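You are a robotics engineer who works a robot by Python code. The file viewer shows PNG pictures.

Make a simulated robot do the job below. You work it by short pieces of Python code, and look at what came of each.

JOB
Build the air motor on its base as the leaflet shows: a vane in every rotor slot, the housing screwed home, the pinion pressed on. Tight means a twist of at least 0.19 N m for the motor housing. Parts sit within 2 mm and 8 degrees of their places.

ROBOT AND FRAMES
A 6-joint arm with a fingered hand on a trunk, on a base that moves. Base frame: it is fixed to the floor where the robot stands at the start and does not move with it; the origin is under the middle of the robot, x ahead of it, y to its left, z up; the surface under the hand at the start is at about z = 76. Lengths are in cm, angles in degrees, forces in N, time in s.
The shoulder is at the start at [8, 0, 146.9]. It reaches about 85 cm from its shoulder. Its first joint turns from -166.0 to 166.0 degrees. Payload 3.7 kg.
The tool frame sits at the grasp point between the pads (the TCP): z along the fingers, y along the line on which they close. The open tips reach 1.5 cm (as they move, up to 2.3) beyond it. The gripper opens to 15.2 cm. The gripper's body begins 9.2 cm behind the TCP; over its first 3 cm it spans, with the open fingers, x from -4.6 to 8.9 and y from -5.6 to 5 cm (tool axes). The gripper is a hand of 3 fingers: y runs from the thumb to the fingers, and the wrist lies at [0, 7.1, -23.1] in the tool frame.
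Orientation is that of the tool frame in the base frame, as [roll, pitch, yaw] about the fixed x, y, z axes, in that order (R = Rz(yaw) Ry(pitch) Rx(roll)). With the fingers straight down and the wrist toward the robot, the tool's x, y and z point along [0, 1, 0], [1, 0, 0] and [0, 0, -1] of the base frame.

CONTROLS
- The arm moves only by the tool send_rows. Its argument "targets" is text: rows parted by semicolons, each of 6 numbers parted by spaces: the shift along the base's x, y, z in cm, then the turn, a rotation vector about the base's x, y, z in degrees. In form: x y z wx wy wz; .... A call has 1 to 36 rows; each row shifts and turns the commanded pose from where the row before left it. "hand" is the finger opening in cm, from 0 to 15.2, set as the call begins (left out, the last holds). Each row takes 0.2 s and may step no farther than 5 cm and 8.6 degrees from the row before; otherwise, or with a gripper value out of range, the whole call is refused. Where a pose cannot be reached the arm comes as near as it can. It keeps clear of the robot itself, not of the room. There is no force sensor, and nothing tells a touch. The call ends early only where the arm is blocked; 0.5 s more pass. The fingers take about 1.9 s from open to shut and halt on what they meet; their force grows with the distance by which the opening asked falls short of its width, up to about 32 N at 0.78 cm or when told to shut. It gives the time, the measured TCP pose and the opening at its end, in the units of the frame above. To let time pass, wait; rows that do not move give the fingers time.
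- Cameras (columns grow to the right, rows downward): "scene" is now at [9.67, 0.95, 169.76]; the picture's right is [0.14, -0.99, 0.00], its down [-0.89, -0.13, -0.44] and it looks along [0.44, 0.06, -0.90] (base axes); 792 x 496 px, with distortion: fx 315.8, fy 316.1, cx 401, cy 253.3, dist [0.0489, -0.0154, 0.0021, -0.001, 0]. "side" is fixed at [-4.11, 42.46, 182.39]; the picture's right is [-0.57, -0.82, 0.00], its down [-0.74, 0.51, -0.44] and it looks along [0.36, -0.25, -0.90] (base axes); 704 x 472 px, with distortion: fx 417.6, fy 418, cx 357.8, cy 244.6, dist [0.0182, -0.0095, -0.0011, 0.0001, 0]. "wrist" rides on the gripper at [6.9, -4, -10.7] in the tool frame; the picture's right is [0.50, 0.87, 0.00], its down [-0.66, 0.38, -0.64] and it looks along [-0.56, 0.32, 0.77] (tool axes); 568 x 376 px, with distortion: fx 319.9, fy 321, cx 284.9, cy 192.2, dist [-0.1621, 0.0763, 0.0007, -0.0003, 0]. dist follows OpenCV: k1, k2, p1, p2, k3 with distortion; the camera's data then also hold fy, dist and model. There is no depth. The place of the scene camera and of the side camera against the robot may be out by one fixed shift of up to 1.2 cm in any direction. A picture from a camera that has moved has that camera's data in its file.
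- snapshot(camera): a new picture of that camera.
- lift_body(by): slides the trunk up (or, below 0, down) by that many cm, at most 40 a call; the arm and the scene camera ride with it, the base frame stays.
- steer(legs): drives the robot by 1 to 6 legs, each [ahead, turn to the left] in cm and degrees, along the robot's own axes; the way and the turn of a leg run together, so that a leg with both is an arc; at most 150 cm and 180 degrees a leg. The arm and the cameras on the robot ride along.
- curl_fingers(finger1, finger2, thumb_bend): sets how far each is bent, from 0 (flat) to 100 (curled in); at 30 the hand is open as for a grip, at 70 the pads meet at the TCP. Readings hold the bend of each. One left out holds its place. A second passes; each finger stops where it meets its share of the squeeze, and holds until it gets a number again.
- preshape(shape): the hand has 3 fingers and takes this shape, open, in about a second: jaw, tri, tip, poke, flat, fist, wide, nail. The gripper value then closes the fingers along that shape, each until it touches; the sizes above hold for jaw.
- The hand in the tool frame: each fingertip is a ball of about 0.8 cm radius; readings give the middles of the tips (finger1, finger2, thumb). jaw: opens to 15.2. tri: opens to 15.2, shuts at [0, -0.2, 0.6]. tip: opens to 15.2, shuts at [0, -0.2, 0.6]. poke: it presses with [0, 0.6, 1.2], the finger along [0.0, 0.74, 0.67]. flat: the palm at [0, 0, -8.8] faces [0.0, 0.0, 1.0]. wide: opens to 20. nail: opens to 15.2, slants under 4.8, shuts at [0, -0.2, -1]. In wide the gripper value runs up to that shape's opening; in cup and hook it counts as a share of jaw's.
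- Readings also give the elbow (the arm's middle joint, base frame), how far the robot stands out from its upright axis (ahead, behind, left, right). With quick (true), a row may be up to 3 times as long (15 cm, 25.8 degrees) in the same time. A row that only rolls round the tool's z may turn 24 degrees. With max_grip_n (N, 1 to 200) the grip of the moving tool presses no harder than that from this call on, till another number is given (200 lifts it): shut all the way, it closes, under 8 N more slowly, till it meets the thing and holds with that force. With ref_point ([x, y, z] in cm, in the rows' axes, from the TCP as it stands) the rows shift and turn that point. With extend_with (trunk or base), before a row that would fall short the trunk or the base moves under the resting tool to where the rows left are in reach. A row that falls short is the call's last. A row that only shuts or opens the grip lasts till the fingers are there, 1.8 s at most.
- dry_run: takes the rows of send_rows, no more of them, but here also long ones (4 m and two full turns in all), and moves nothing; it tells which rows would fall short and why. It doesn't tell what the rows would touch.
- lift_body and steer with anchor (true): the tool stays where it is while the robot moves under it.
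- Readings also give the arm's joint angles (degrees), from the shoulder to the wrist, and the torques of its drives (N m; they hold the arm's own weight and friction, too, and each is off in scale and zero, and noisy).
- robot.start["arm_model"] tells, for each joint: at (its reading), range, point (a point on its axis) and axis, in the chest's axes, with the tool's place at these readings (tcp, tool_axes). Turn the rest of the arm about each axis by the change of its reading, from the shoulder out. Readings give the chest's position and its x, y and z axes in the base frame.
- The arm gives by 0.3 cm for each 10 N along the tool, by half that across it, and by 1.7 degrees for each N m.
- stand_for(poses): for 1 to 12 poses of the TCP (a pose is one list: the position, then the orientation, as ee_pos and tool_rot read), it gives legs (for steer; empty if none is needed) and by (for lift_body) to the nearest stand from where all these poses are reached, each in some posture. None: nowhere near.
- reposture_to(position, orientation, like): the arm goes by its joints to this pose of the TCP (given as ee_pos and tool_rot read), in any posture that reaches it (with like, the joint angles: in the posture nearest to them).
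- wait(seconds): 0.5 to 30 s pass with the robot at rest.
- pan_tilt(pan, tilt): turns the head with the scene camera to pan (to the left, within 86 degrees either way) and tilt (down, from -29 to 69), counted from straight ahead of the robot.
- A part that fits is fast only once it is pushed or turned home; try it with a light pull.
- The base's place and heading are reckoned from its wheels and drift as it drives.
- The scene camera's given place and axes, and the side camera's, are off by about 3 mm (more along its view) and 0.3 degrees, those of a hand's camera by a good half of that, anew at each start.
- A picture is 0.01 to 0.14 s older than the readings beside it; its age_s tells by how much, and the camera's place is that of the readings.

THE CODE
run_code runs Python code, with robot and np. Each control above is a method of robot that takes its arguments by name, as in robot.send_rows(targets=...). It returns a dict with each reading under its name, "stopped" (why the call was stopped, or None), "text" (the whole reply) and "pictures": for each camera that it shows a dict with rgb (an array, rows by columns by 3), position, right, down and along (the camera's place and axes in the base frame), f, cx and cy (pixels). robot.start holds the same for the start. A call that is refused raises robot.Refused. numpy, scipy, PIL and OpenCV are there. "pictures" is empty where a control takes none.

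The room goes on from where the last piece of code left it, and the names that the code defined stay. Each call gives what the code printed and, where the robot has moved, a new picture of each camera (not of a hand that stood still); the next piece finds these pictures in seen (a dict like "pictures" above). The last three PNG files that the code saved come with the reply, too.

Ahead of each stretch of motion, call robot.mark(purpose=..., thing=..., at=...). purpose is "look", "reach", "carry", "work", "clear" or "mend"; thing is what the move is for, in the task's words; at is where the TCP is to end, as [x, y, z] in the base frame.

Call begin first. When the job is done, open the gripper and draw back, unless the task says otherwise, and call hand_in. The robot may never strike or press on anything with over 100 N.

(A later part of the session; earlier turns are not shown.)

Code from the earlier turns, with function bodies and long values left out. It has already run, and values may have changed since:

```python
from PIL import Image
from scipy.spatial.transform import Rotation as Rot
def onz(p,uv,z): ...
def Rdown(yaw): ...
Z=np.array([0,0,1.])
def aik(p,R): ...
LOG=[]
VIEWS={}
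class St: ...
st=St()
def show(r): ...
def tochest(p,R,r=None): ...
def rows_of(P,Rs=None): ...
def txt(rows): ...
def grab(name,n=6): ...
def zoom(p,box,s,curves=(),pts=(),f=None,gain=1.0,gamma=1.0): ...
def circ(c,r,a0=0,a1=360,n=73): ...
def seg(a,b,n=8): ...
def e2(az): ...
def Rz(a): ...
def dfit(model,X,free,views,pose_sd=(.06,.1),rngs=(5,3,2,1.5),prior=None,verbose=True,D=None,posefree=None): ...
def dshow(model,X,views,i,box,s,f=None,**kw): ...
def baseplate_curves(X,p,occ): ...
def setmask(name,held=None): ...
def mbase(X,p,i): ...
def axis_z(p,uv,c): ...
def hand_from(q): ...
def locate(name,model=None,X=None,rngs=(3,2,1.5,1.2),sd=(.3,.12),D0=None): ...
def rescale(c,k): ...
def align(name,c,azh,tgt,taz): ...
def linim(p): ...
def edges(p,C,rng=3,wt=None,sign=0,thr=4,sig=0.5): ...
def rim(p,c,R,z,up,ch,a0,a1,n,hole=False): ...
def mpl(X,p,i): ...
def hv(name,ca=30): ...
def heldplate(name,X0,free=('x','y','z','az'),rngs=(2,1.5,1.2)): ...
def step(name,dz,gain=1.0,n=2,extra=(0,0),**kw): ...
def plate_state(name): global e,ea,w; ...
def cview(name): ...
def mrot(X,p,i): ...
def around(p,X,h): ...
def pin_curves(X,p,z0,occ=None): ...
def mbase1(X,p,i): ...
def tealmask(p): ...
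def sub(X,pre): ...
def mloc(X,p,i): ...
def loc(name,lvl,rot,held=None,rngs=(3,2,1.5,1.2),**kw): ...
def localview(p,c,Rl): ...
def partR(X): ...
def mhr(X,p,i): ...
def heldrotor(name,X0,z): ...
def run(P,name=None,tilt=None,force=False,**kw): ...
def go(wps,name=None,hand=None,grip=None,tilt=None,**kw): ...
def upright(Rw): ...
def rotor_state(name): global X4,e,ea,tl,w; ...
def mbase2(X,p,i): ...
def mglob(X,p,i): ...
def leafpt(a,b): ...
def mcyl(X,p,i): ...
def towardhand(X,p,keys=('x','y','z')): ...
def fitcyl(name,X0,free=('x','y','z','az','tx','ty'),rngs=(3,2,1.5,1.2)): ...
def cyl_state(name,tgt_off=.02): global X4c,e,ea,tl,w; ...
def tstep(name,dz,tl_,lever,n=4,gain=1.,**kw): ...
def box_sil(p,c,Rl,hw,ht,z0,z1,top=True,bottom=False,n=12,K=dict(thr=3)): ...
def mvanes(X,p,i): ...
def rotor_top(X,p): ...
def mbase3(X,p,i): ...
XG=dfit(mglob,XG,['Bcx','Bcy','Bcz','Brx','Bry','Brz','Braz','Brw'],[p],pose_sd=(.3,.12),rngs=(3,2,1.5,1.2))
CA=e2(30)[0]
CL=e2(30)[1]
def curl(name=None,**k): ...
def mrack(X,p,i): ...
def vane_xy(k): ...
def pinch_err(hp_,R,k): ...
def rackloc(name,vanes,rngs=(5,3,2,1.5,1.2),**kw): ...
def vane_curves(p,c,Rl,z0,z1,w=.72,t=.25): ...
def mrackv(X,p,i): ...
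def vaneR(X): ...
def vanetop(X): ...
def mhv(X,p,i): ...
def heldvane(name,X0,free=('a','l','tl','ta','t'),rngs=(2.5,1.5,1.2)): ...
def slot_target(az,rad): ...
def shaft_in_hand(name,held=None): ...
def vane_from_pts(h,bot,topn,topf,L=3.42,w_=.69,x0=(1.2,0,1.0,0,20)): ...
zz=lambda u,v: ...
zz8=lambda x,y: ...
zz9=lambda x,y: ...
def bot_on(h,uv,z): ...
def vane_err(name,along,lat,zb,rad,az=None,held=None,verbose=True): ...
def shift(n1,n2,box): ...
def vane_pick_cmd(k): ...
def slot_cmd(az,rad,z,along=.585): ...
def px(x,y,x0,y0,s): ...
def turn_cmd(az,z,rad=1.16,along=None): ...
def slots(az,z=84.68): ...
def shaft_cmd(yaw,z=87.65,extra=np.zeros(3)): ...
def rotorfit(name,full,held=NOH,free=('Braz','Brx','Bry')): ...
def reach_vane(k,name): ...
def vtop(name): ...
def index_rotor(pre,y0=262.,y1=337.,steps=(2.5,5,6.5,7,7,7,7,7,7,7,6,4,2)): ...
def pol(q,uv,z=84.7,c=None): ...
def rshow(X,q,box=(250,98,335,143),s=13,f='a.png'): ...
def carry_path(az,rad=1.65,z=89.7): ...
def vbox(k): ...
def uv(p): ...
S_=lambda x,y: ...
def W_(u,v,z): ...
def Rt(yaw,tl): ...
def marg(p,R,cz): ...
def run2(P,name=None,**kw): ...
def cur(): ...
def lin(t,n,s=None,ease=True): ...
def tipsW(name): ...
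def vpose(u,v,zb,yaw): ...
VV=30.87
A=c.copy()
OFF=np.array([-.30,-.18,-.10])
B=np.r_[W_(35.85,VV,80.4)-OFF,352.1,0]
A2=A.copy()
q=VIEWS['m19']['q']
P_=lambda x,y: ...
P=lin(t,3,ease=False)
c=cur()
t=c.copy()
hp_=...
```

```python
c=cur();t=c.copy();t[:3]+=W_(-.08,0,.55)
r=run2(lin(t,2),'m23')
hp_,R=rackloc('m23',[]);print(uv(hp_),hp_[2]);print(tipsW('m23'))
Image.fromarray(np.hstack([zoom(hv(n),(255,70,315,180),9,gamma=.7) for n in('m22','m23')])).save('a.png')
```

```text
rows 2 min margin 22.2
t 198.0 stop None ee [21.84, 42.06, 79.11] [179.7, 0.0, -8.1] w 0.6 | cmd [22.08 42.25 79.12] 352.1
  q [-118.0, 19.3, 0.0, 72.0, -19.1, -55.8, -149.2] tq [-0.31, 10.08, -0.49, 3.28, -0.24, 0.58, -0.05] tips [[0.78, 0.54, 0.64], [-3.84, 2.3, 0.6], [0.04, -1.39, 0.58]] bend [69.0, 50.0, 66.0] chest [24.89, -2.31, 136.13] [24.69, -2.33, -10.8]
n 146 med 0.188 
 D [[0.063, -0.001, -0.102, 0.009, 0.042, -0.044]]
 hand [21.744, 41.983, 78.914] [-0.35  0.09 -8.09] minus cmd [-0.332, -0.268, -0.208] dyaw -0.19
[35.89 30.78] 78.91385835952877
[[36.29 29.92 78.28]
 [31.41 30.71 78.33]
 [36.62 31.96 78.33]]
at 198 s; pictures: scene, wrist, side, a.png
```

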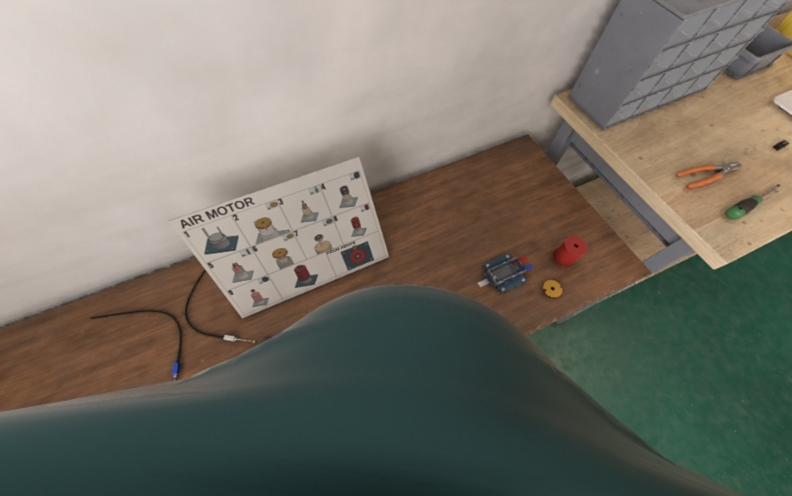

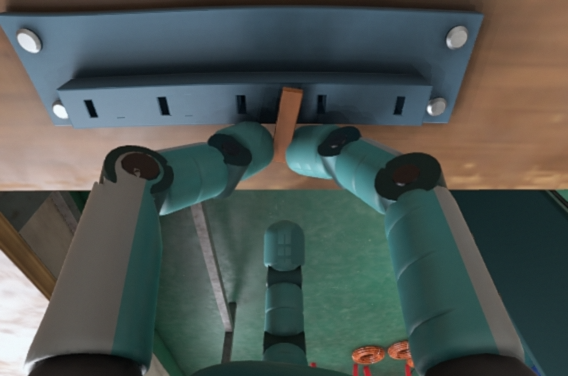

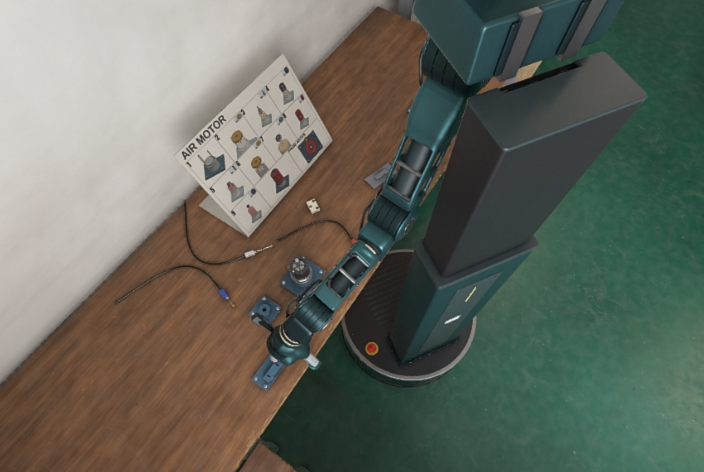

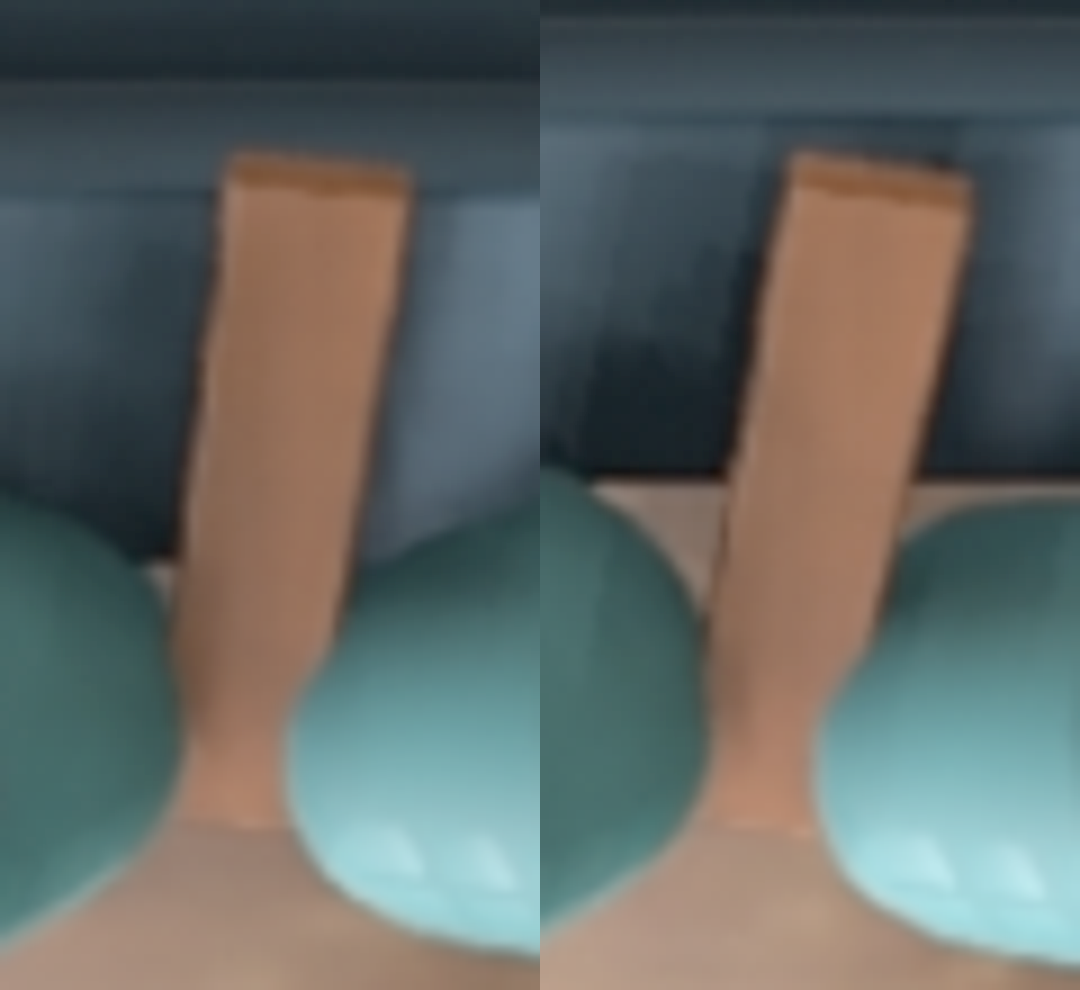

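```python
def boxpose(X):
    # vane frame: x along length (from pinched end to tip), y width, z thickness
    Rl=Rz(30+X['tw'])@Rot.from_euler('yx',[X['dr'],X['ro']],degrees=True).as_matrix() if False else Rz(30+X['tw'])@Rot.from_euler('y',X['dr'],degrees=True).as_matrix()@Rot.from_euler('z',X.get('sw',0),degrees=True).as_matrix()@Rot.from_euler('x',X['ro'],degrees=True).as_matrix()
    return CA*X['a']+CL*X['l']+Z*X['z'],Rl
VL,VW,VT=3.31,.74,.275
def mbox(X,p,i):
    c,Rl=boxpose(X);K=dict(thr=2.5,nomask=True);s0=X.get('s0',1.1);t=VT/2;w=VW/2
    ex=[(seg([s0,s*w,t],[VL-.15,s*w,t],12),K) for s in(1,-1)]
    ex+=[(seg([VL,-w*.7,s*t],[VL,w*.7,s*t],6),K) for s in((1,-1) if X['dr']<35 else(1,))]
    ex+=[(seg([0,-w*.3,s*t],[0,w*.3,s*t],4),dict(K,w=.7)) for s in((1,) if X['dr']<45 else(1,-1))]
    return [(C@Rl.T+c,k) for C,k in ex]
h=hv('m23');HB=dict(a=.2,l=.1,z=-.68,tw=-7,dr=-4,ro=0,sw=0)
HB=dfit(mbox,HB,['a','l','z','tw','dr','ro'],[h],pose_sd=None,rngs=(5,3,2,1.5),prior=lambda Y:[(Y['z']+.66)/.05,Y['ro']/3])
a=dshow(mbox,HB,[h],0,(255,70,315,180),9,gamma=.7)
c,Rl=boxpose(HB);f=lambda v:'(%.2f,%.2f,%.2f)'%(v@CA,v@CL,v[2]);print('end',f(c),'tip',f(c+Rl[:,0]*VL))
for T in np.array(VIEWS['m23']['r']['fingertips'])[[0,2]]*[1,-1,-1]: print('ball in vane frame',(Rl.T@(T-c)).round(2))
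cS=np.array([XG['Sx'],XG['Sy'],0]);qq=VIEWS['v10']['q']
b=zoom(qq,(80,85,150,150),9,[circ(cS+Z*77.75,1.5,0,360,50),circ(cS+Z*76.48,1.5,0,360,50),circ(cS+Z*77.75,.55,0,360,50)],gamma=.7)
Image.fromarray(a).save('a.png');Image.fromarray(b).save('b.png')
```

```text
n 39 med 0.179 a=0.287(0.039) l=0.349(0.023) z=-0.670(0.047) tw=-10.644(0.599) dr=-5.362(0.946) ro=1.658(2.379)
end (0.29,0.35,-0.67) tip (3.53,-0.26,-0.36)
ball in vane frame [ 0.34 -1.16  0.03]
ball in vane frame [0.29 0.9  0.04]
at 198 s; pictures: a.png, b.png
```

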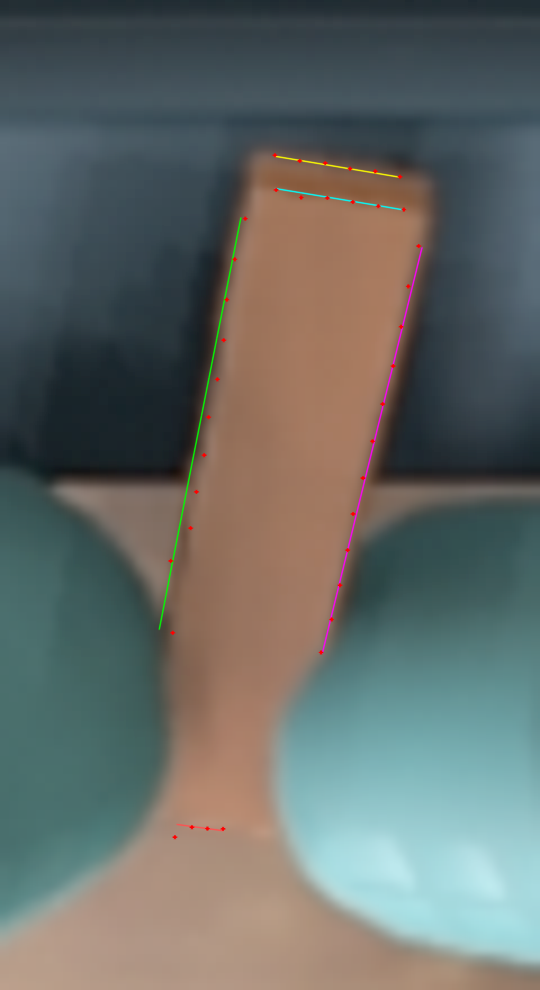

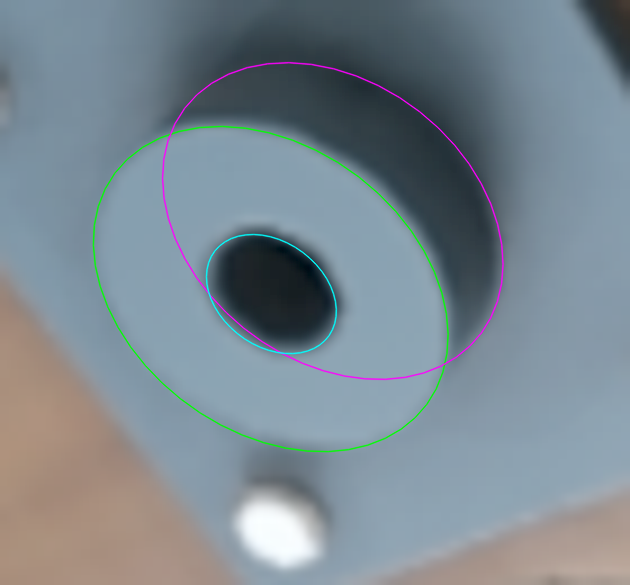

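```python
PP=CA*.60+CL*.27+Z*-.64;TW=-10.6
def ppose(P,psi,tau,off):
    Rh=Rot.from_rotvec(np.radians(tau)*e2(psi+90)[0]).as_matrix()@Rz(psi-30-TW)
    return np.array(P)-Rh@PP-off, Rh@np.diag([1.,-1,-1]), psi-30-TW, tau*e2(psi+90)[0]
print(np.abs(Rz(352.1)@np.diag([1.,-1,-1])-Rdown(352.1)).max())
def run3(Q,off,name=None,dry=False,**kw):
    L=[ppose(a[:3],a[3],a[4],off) for a in Q];ms=[aik(*tochest(l[0],l[1]))[1] for l in L];print('rows',len(L),'min margin %.1f at %d'%(min(ms),np.argmin(ms)))
    rows,p,R=rows_of(np.array([[*l[0],l[2]] for l in L]),[l[1] for l in L]);rows=np.array(rows)
    print('max step',np.linalg.norm(rows[:,:3],axis=1).max().round(2),np.linalg.norm(rows[:,3:],axis=1).max().round(2))
    if dry or min(ms)<.5: return robot.dry_run(targets=txt(rows))
    r=robot.send_rows(targets=txt(rows),**kw);st.p,st.R,st.yaw,st.tilt,st.r=p,R,L[-1][2],L[-1][3],r;st.tl=Q[-1][4];st.Q=np.array(Q[-1])
    if r['stopped']: print(r['text'])
    show(r);LOG.append((name,st.p.copy(),st.yaw,{k:v for k,v in r.items() if k!='pictures'}))
    if name: grab(name)
    return r
OFF=np.array([-.33,-.25,-.19])
Q0=np.r_[st.p+OFF+Rz(st.yaw)@PP,st.yaw+30+TW,0];print(Q0)
PSI=335.;dv=e2(PSI)[0]
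def at(d,z): return cS-dv*(1.5+d)+Z*z
S=np.r_[at(3.05,78.9),PSI,40]
A=Q0+[0,0,1.2,0,0];B=np.r_[at(3.3,80.6),PSI,40]
Q=np.vstack([Q0+[0,0,.6,0,0],lin(B,11,s=A),(B+S)/2,S*.9+B*.1,S]);Q[1:12,2]=np.minimum(80.8,Q0[2]+1.2+np.arange(1,12)*.45);Q[11,2]=80.5
print(Q.round(1))
print(run3(Q,OFF,dry=True)['text'])
```

```text
1.2246467991473532e-16
[ 22.2   42.48  78.29 371.5    0.  ]
[[ 22.2  42.5  78.9 371.5   0. ]
 [ 22.6  42.6  79.9 369.9   1.7]
 [ 23.6  42.9  80.4 366.5   5.5]
 [ 24.6  43.2  80.8 362.6   9.8]
 [ 25.7  43.5  80.8 358.7  14. ]
 [ 26.7  43.8  80.8 354.8  18.3]
 [ 27.8  44.1  80.8 350.9  22.6]
 [ 28.8  44.4  80.8 347.   26.8]
 [ 29.8  44.7  80.8 343.2  31.1]
 [ 30.9  45.   80.8 339.3  35.3]
 [ 31.7  45.2  80.8 336.2  38.7]
 [ 32.   45.3  80.5 335.   40. ]
 [ 32.2  45.3  79.8 335.   40. ]
 [ 32.2  45.2  79.1 335.   40. ]
 [ 32.3  45.2  78.9 335.   40. ]]
rows 15 min margin 21.2 at 1
max step 1.21 5.76
every row is in reach
fingertips at the last pose, as now bent (base frame): [[31.9, 44.2, 79.0], [28.4, 45.7, 82.3], [32.7, 46.1, 79.1]]
at 198 s; pictures: scene, wrist, side
```

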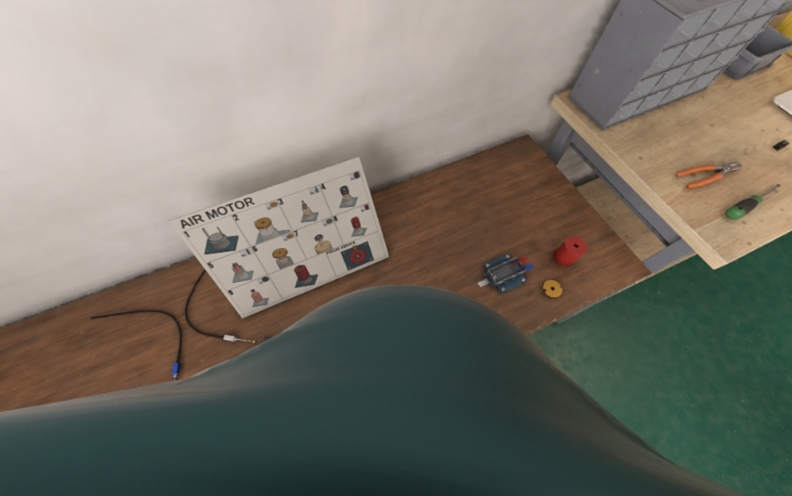

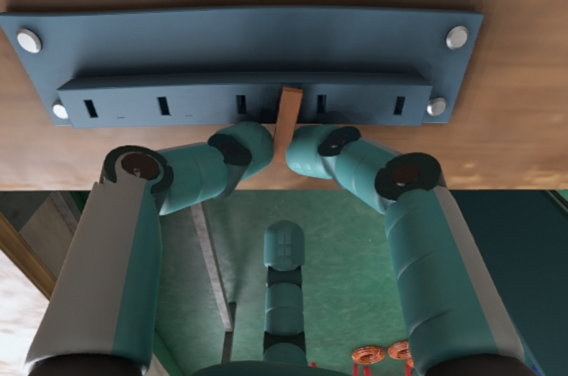

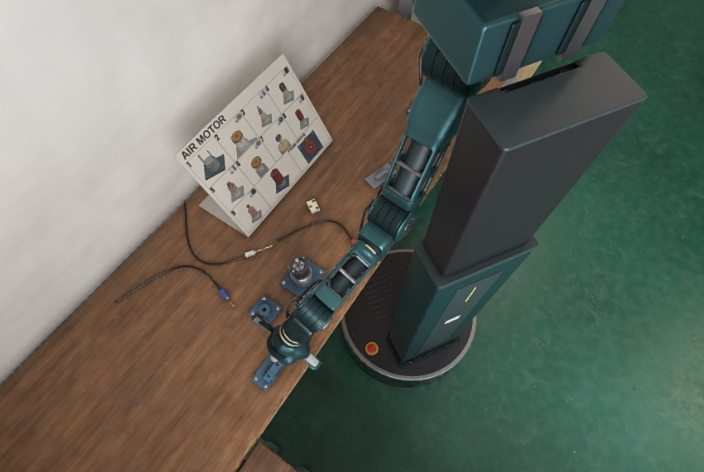

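```python
r=run3(Q,OFF,'m24')
def mstand(X,p,i):
    S_=dict(sub(X,'S'),az=X['Baz'],zp=X['Bzp']);occ=[(S_['x'],S_['y'],1.65,76,77.85)]
    o=baseplate_curves(S_,p,occ);c=np.array([S_['x'],S_['y'],77.75])
    o+=[(circ(c,1.5,0,360,48),dict(thr=4)),(circ(c,.53,0,360,20),dict(thr=6))]
    K_=dict(sub(X,'K'),az=X['Baz'],zp=X['Bzp']);u,v=e2(X['Baz']);o+=baseplate_curves(K_,p,occ+[(*(np.array([K_['x'],K_['y'],0])-u*1.0+v*t)[:2],1.25,76,77.9) for t in np.arange(-7,7.1,1)])
    return o
def vcorn(X):
    c,Rl=boxpose(X);return np.array([[x,y,z] for x in(0,VL) for y in(-VW/2,VW/2) for z in(-VT/2,VT/2)])@Rl.T+c
def standloc(name,X):
    setmask(name,vcorn(X));return locate(name,mstand,XG,rngs=(6,4,2,1.5,1.2))
hp_,R=standloc('m24',HB)
dshow(mstand,XG,[VIEWS['m24']],0,(150,20,420,220),4,f='a.png',gamma=.7)
def vrep(X,hp_,R):
    c,Rl=boxpose(X);pin=hp_+R@(c+Rl[:,0]*.32);tip=hp_+R@(c+Rl[:,0]*VL);ax=R@Rl[:,0];u,v=e2(PSI)
    f=lambda w:'d %.2f lat %.2f z %.2f'%(-(w-cS)@u-1.5,(w-cS)@v,w[2]);print(' pinch',f(pin),'| tip',f(tip),'| droop %.1f'%np.degrees(np.arctan2(-ax[2],ax@u)),'side %.1f'%np.degrees(np.arcsin(ax@v)));return pin,tip
vrep(HB,hp_,R);print(st.Q,at(0,0))
```

```text
rows 15 min margin 21.2 at 1
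max step 1.21 5.76
t 201.4 stop None ee [32.08, 44.91, 79.75] [164.5, 37.2, -49.6] w 0.6 | cmd [32.44 45.13 79.93] 315.6
  q [-88.5, 15.0, 0.0, 71.4, 15.5, -45.0, -141.3] tq [-0.34, 8.72, -0.32, 2.96, 0.24, 0.86, 0.06] tips [[0.78, 0.54, 0.64], [-3.84, 2.3, 0.6], [0.04, -1.39, 0.58]] bend [69.0, 50.0, 66.0] chest [24.89, -2.3, 136.13] [24.69, -2.33, -10.8]
n 79 med 0.178 
 D [[0.059, 0.005, -0.027, 0.035, -0.123, 0.145]]
 hand [31.971, 44.905, 79.741] [-15.52  37.3  -49.56] minus cmd [-0.468, -0.222, -0.186] dyaw -5.16
 pinch d 3.19 lat -0.01 z 78.91 | tip d 0.73 lat -0.01 z 77.21 | droop 34.6 side 0.0
[ 32.27  45.22  78.9  335.    40.  ] [35.03 43.93  0.  ]
at 201 s; pictures: scene, wrist, side, a.png
```

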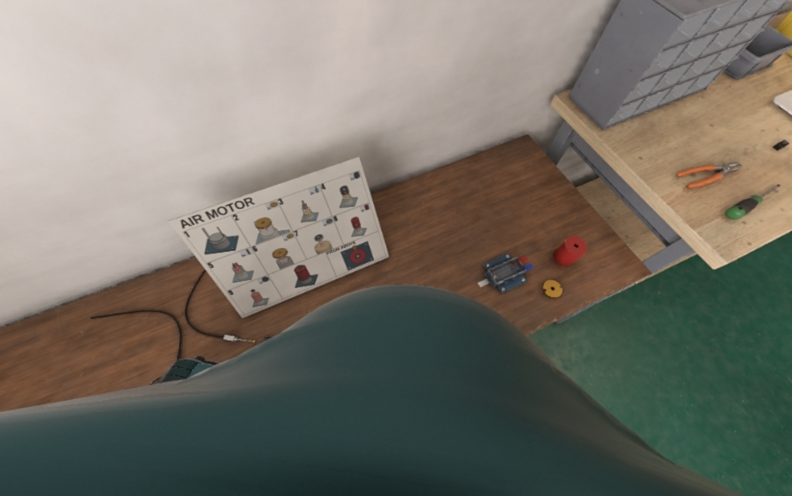

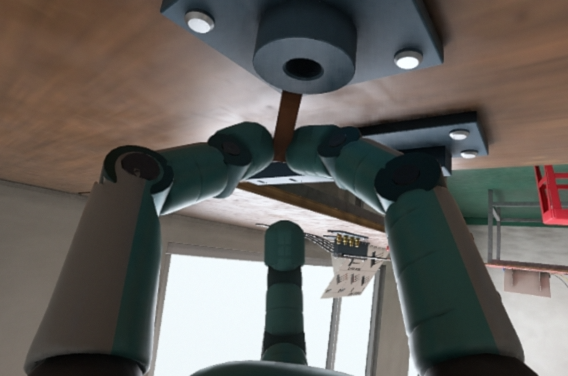

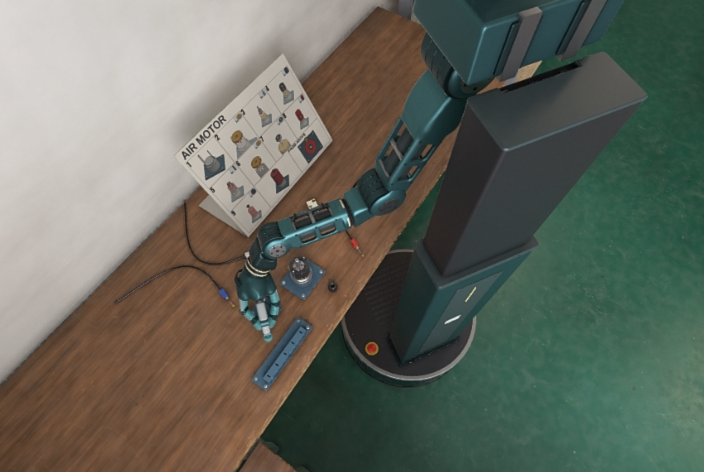

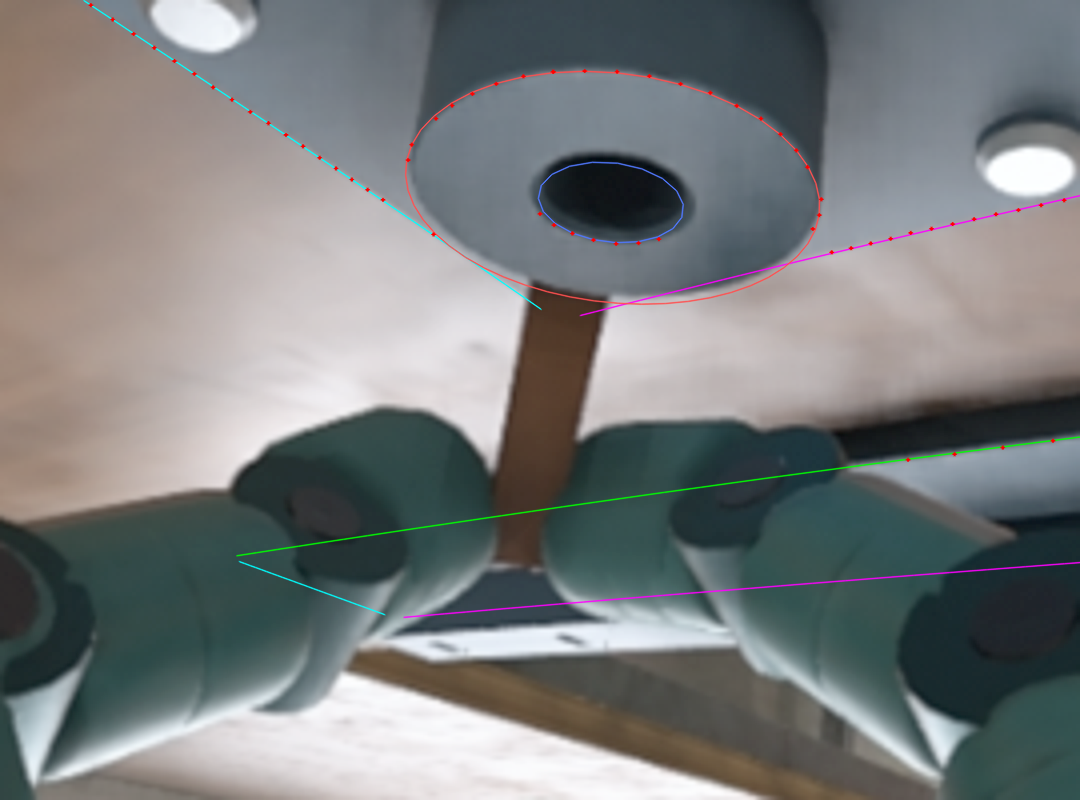

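```python
OFF=np.array([-.44,-.23,-.19])
def arcQ(th,tau,zt=77.15,ex=0): return np.r_[at(3.0*np.cos(np.radians(th))+.14*np.sin(np.radians(th))-ex,zt+3.0*np.sin(np.radians(th))),PSI,tau]
Q=[arcQ(35,40,ex=-.3),arcQ(35,40,ex=-.05),arcQ(39,39),arcQ(45,37),arcQ(51,35),arcQ(56,33),arcQ(59,32)]
r=run3(Q,OFF,'m25')
HB2=dict(HB);HB2['dr']=27
c=PP-boxpose(HB2)[1][:,0]*.32;HB2.update(a=c@CA,l=c@CL,z=c[2])
hp_,R=standloc('m25',HB2);vrep(HB2,hp_,R)
h=hv('m25')
zoom(h,(245,70,325,180),10,[C for C,k in mbox(HB2,h,0)],gamma=.6,f='a.png');
```

```text
rows 7 min margin 28.8 at 1
max step 0.32 2.0
t 203.3 stop None ee [33.49, 44.36, 80.74] [167.8, 30.2, -47.9] w 0.3 | cmd [33.7  44.57 80.74] 315.6
  q [-90.4, 15.2, 0.0, 76.8, 5.1, -52.2, -136.8] tq [-0.02, 9.32, -0.54, 2.92, 0.24, 0.85, 0.01] tips [[1.24, 0.66, 0.65], [-3.84, 2.3, 0.6], [0.0, -0.76, 0.59]] bend [67.0, 50.0, 70.0] chest [24.89, -2.3, 136.13] [24.69, -2.33, -10.8]
n 101 med 0.186 
 D [[-0.063, 0.105, -0.058, 0.012, -0.022, 0.08]]
 hand [33.258, 44.362, 80.675] [-12.16  30.2  -47.79] minus cmd [-0.441, -0.209, -0.065] dyaw -3.39
 pinch d 1.68 lat 0.01 z 79.84 | tip d 0.15 lat 0.00 z 77.27 | droop 59.3 side -0.3
at 204 s; pictures: scene, wrist, side, a.png
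```

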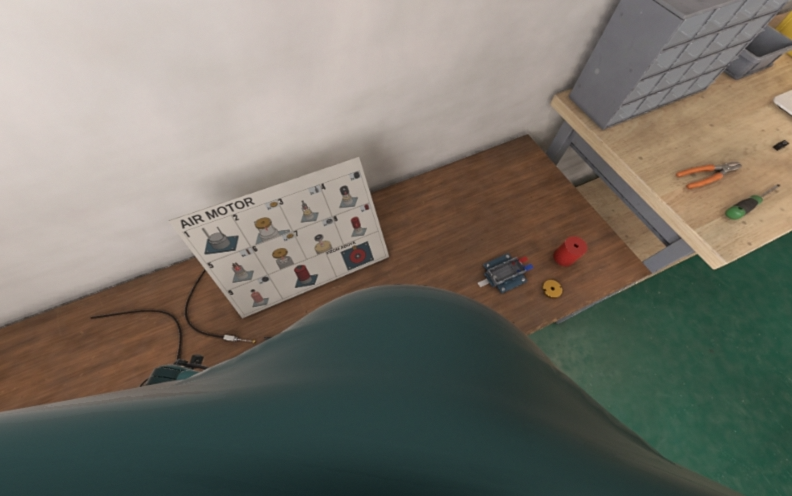

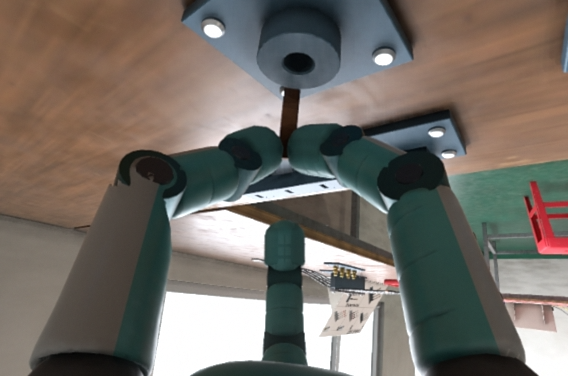

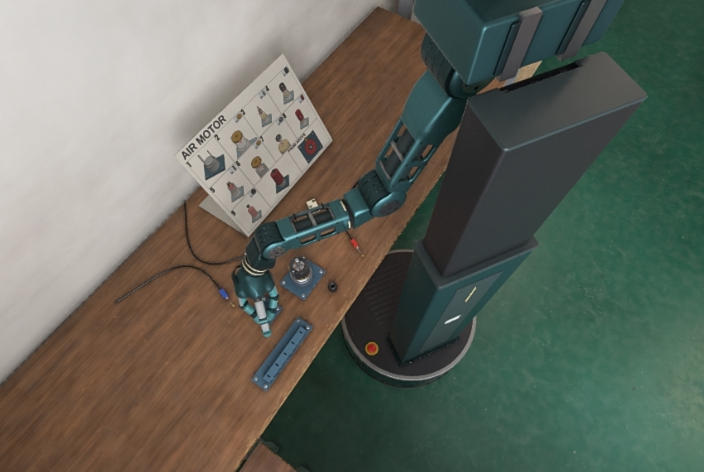

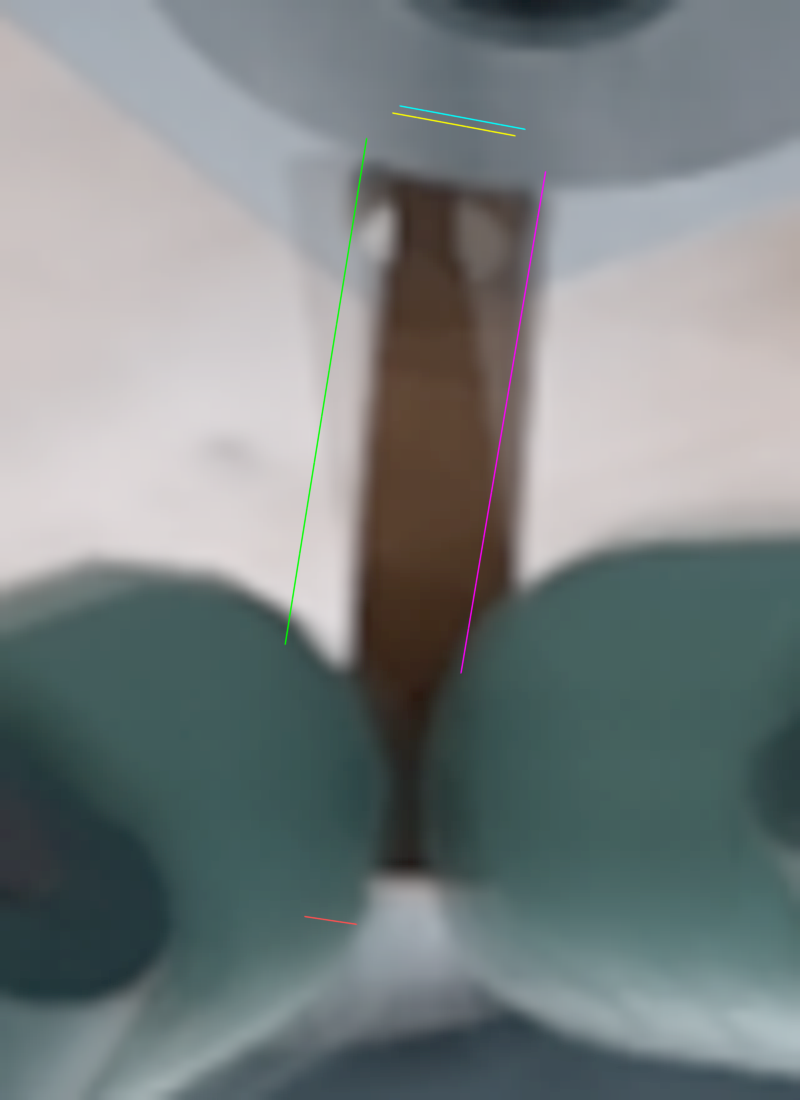

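```python
import inspect
p=grab('m26',10)
Image.fromarray(p['rgb']).resize((1136,752),Image.BICUBIC).save('/tmp/a.png')
zoom(p,(220,90,380,250),6,f='/tmp/b.png',gain=1.3,gamma=0.8)
r=robot.snapshot(camera='wrist')
print({k:v for k,v in r.items() if k not in('pictures','text')})
```

```text
{'stopped': None, 'taken': ''}
at 204 s; pictures: a.png, b.png
```

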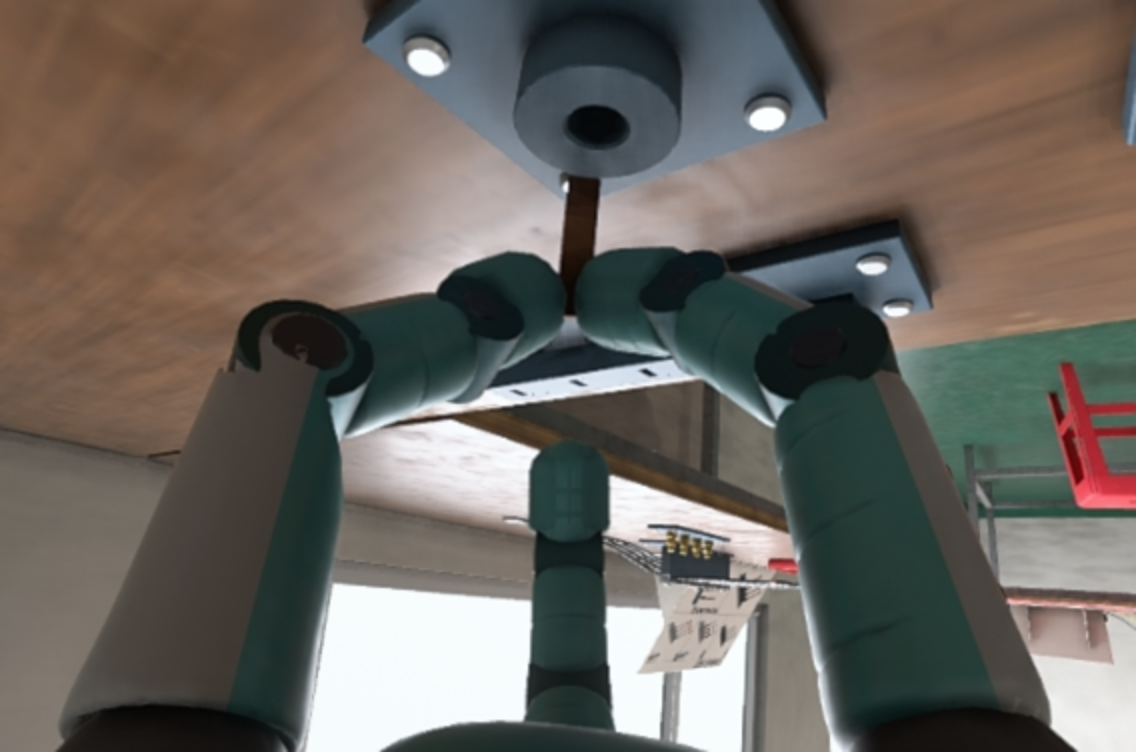

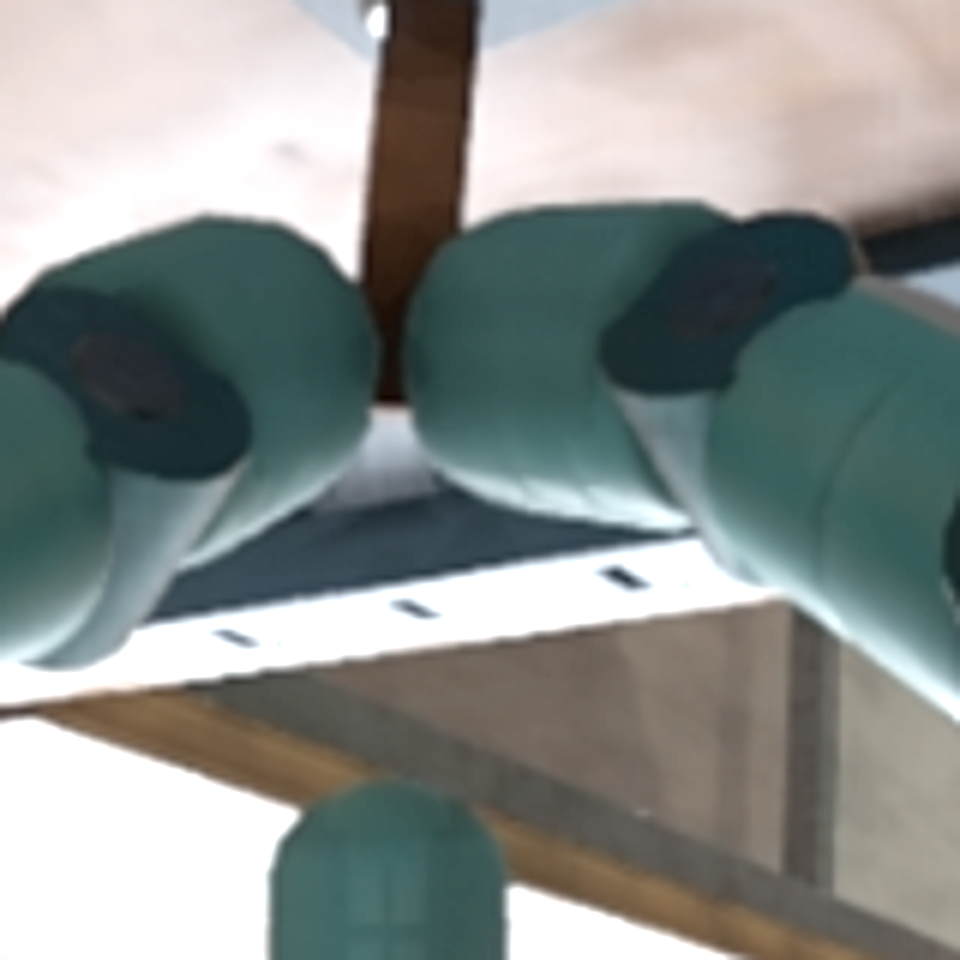

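```python
a=zoom(VIEWS['m24'],(240,50,340,190),6,gain=1.5,gamma=0.7)
b=zoom(VIEWS['m26'],(240,50,340,190),6,gain=1.5,gamma=0.7)
Image.fromarray(np.hstack([a,b])).save('/tmp/a.png')
def avg(cam,n=6):
    ps=[robot.snapshot(camera=cam)['pictures'][cam] for i in range(n)]
    p=dict(ps[-1]);p['rgb']=np.mean([q['rgb'].astype(float) for q in ps],0).round().astype(np.uint8);return p
ps=avg('side');pc=avg('scene')
Image.fromarray(ps['rgb']).resize((1408,944),Image.BICUBIC).save('/tmp/b.png')
Image.fromarray(pc['rgb']).resize((1584,992),Image.BICUBIC).save('/tmp/c.png')
```

```text
at 204 s; pictures: a.png, b.png, c.png
```

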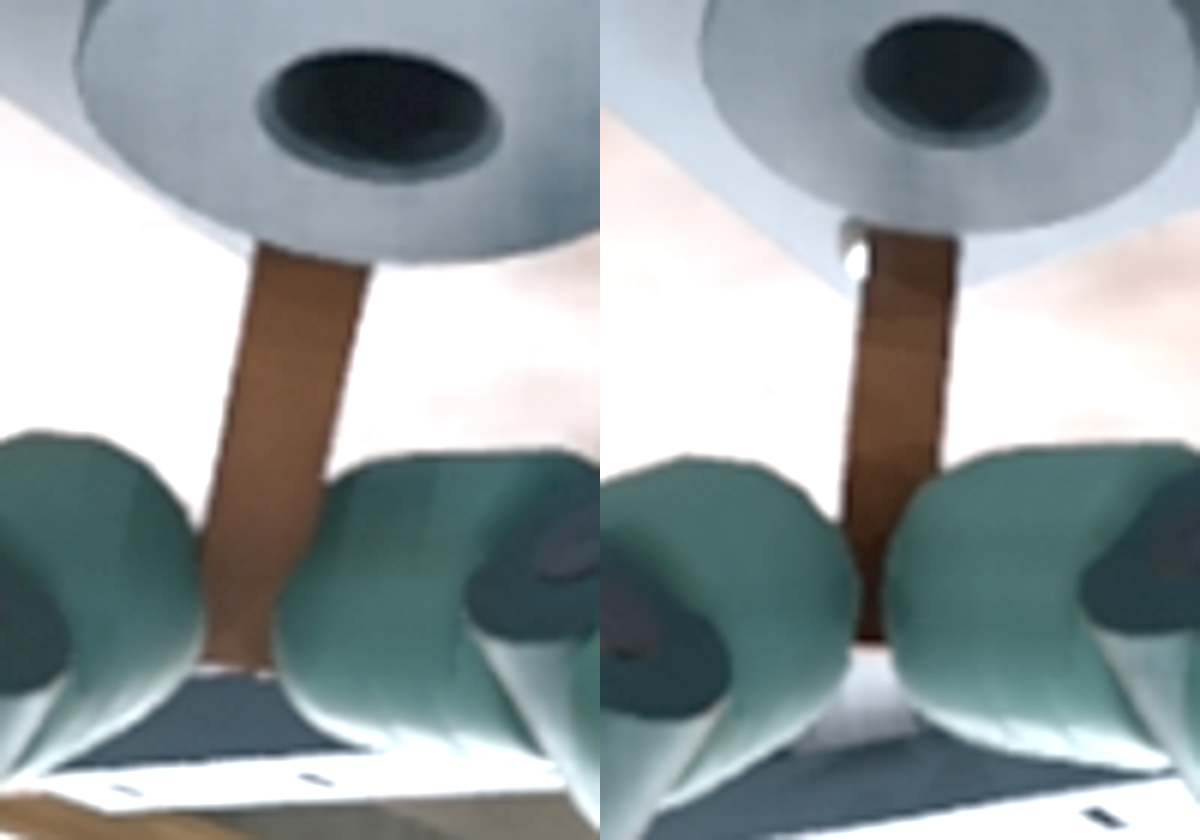

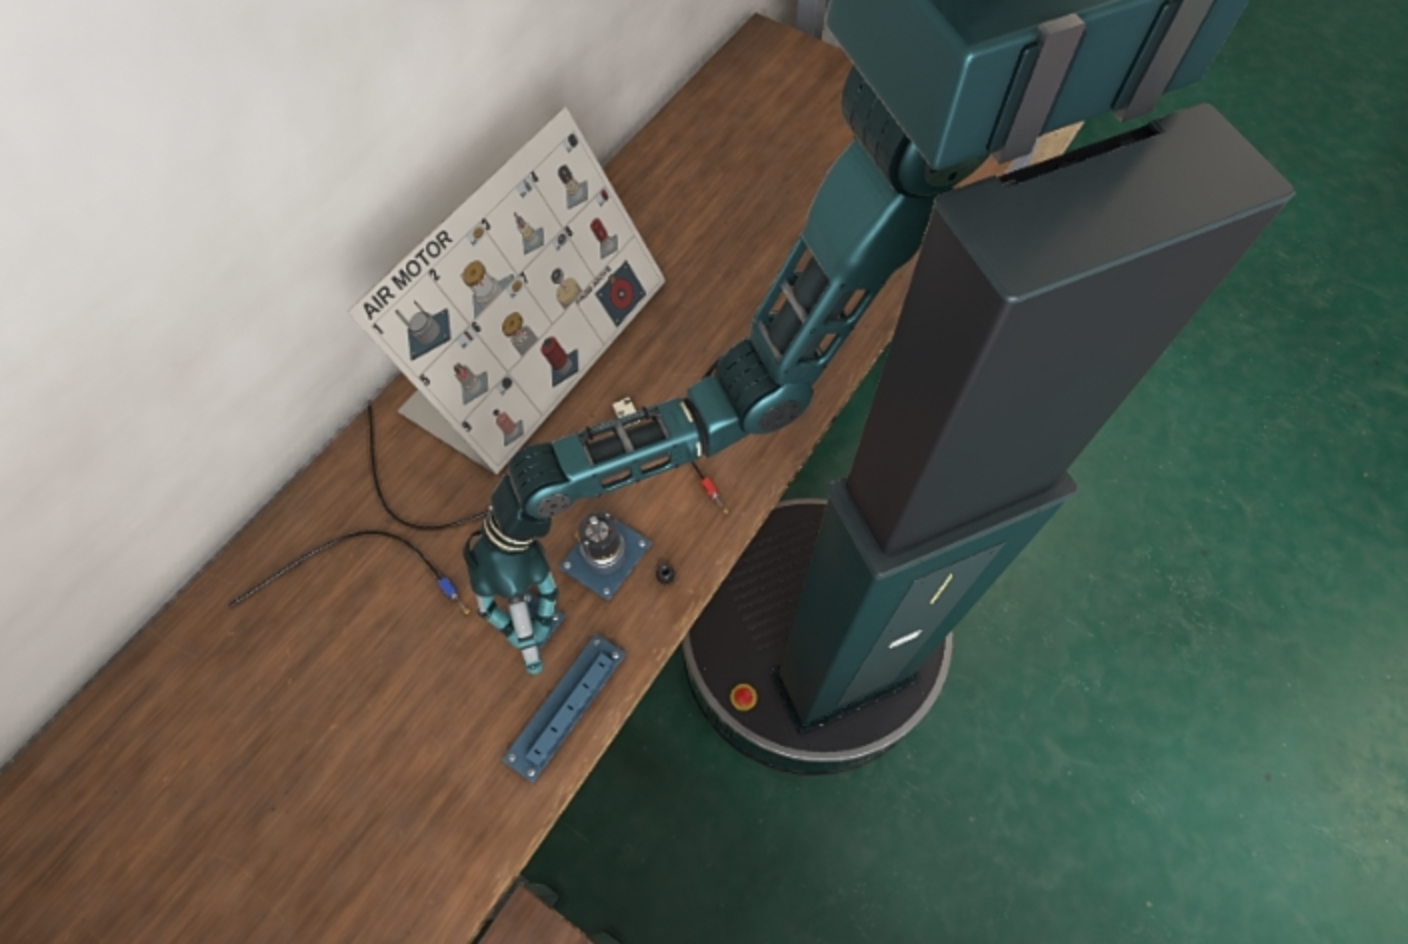

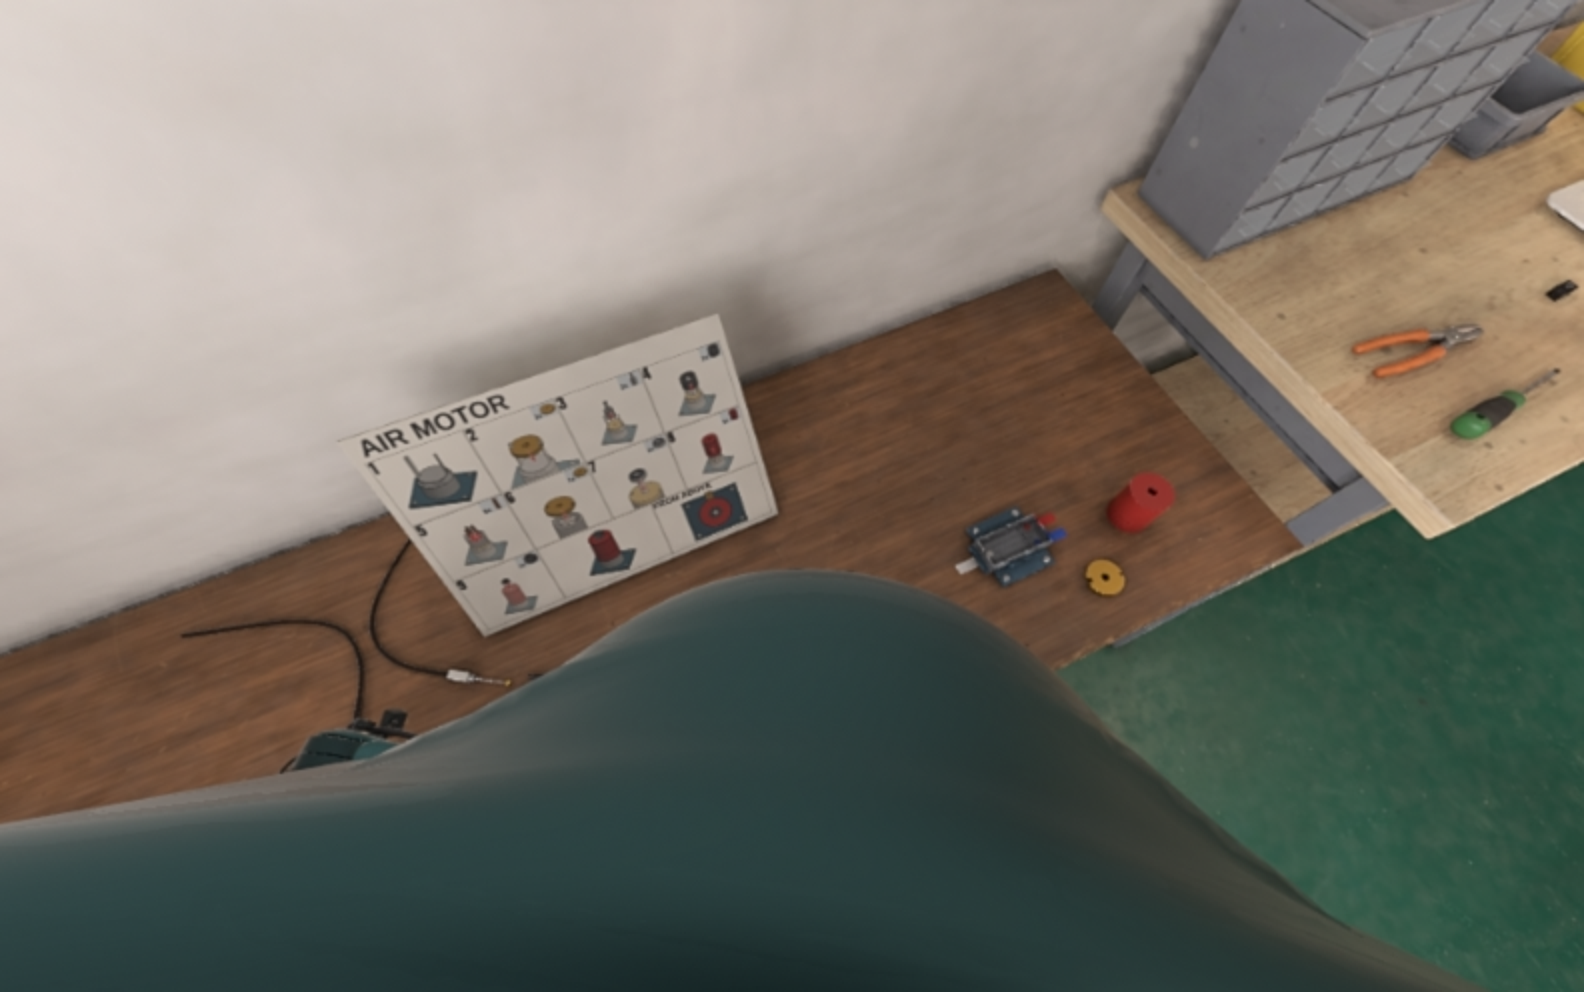

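```python
p=VIEWS['m26']
m=tealmask(p)
m[85:160,278:302]=True
p['mask']=m
out=locate('m26',mstand,XG,rngs=(6,4,2,1.5,1.2))
print(out)
```

```text
n 104 med 0.162 
 D [[-0.056, 0.108, -0.054, 0.003, -0.029, 0.069]]
 hand [33.266, 44.367, 80.678] [-12.16  30.19 -47.8 ] minus cmd [-0.433, -0.204, -0.062] dyaw -3.40
(array([33.27, 44.37, 80.68]), array([[ 0.58,  0.65,  0.49],
       [-0.64,  0.74, -0.22],
       [-0.5 , -0.18,  0.84]]))
at 204 s; pictures: none, as the robot has not moved
```

```python
q=VIEWS['m26']['q'];hp_,R=hand_from(q)
im=255*(q['rgb']/255.)**2.2
g=im.mean(2)
def edge_row(row,x0,x1):
    pr=g[row,x0:x1];d=np.diff(pr);k=np.argmax(np.abs(d));w=np.abs(d[max(k-2,0):k+3]);xs=np.arange(max(k-2,0),max(k-2,0)+len(w))
    return x0+.5+(w*xs).sum()/w.sum()
E=[]
for row in range(100,128,3):
    l=edge_row(row,275,289);r_=edge_row(row,292,305)
    E.append((row,l,r_))
    a=onz(q,(l,row),76.);b=onz(q,(r_,row),76.)
    C=np.array(q['position']);w=np.linalg.norm(a-b);s=VW/w;mid=C+((a+b)/2-C)*s
    u,v=e2(PSI)
    print(row,round(l,2),round(r_,2),round(r_-l,2),'width at table %.3f'%w,'d %.2f lat %.2f z %.2f'%(-(mid-cS)@u-1.5,(mid-cS)@v,mid[2]))
for z in (76,76.27,76.48,76.75,77.5):
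  for pt in [(291.7,88.5),(285,157.5)]:
    mid=onz(q,pt,z);print(z,pt,'d %.2f lat %.2f z %.2f'%(-(mid-cS)@u-1.5,(mid-cS)@v,mid[2]),np.round(uv(mid),2))
print(q['position'],tipsW('m26'),uv(cS))
T=np.array(st.r['fingertips'])*[1,-1,-1];Wd=T@R.T+hp_
for mid in Wd: print('d %.2f lat %.2f z %.2f'%(-(mid-cS)@u-1.5,(mid-cS)@v,mid[2]))
C=np.array(q['position']);print('cam d %.2f lat %.2f z %.2f'%(-(C-cS)@u-1.5,(C-cS)@v,C[2]))
```

```text
100 282.19 299.34 17.15 width at table 0.892 d 0.93 lat -0.18 z 77.62
103 281.88 299.04 17.15 width at table 0.906 d 0.98 lat -0.18 z 77.74
106 281.58 298.56 16.99 width at table 0.911 d 1.14 lat -0.20 z 77.79
109 281.45 298.46 17.01 width at table 0.927 d 1.16 lat -0.21 z 77.92
112 280.95 298.28 17.33 width at table 0.960 d 0.99 lat -0.19 z 78.18
115 280.67 297.78 17.12 width at table 0.965 d 1.18 lat -0.20 z 78.21
118 280.48 297.66 17.18 width at table 0.985 d 1.18 lat -0.21 z 78.36
121 280.18 297.52 17.34 width at table 1.011 d 1.11 lat -0.21 z 78.55
124 279.74 297.12 17.39 width at table 1.032 d 1.12 lat -0.20 z 78.69
127 279.47 297.12 17.65 width at table 1.066 d 0.98 lat -0.19 z 78.91
76 (291.7, 88.5) d 2.32 lat -0.32 z 76.00 [47.12 29.08]
76 (285, 157.5) d 10.49 lat -1.28 z 76.00 [40.84 34.41]
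76.27 (291.7, 88.5) d 1.95 lat -0.28 z 76.27 [47.4  28.84]
76.27 (285, 157.5) d 9.90 lat -1.21 z 76.27 [41.3  34.01]
76.48 (291.7, 88.5) d 1.67 lat -0.25 z 76.48 [47.62 28.66]
76.48 (285, 157.5) d 9.43 lat -1.16 z 76.48 [41.66 33.71]
76.75 (291.7, 88.5) d 1.30 lat -0.21 z 76.75 [47.9  28.42]
76.75 (285, 157.5) d 8.83 lat -1.09 z 76.75 [42.12 33.32]
77.5 (291.7, 88.5) d 0.29 lat -0.09 z 77.50 [48.68 27.75]
77.5 (285, 157.5) d 7.17 lat -0.90 z 77.50 [43.39 32.23]
[45.1  40.49 85.51] [[47.01 27.63 79.63]
 [44.07 31.02 82.52]
 [47.92 29.24 80.04]] [49.96 26.51]
d 1.33 lat -1.39 z 79.63
d 5.82 lat -1.23 z 82.52
d 1.89 lat 0.36 z 80.04
cam d -10.58 lat 1.14 z 85.51
at 204 s; pictures: none, as the robot has not moved
```

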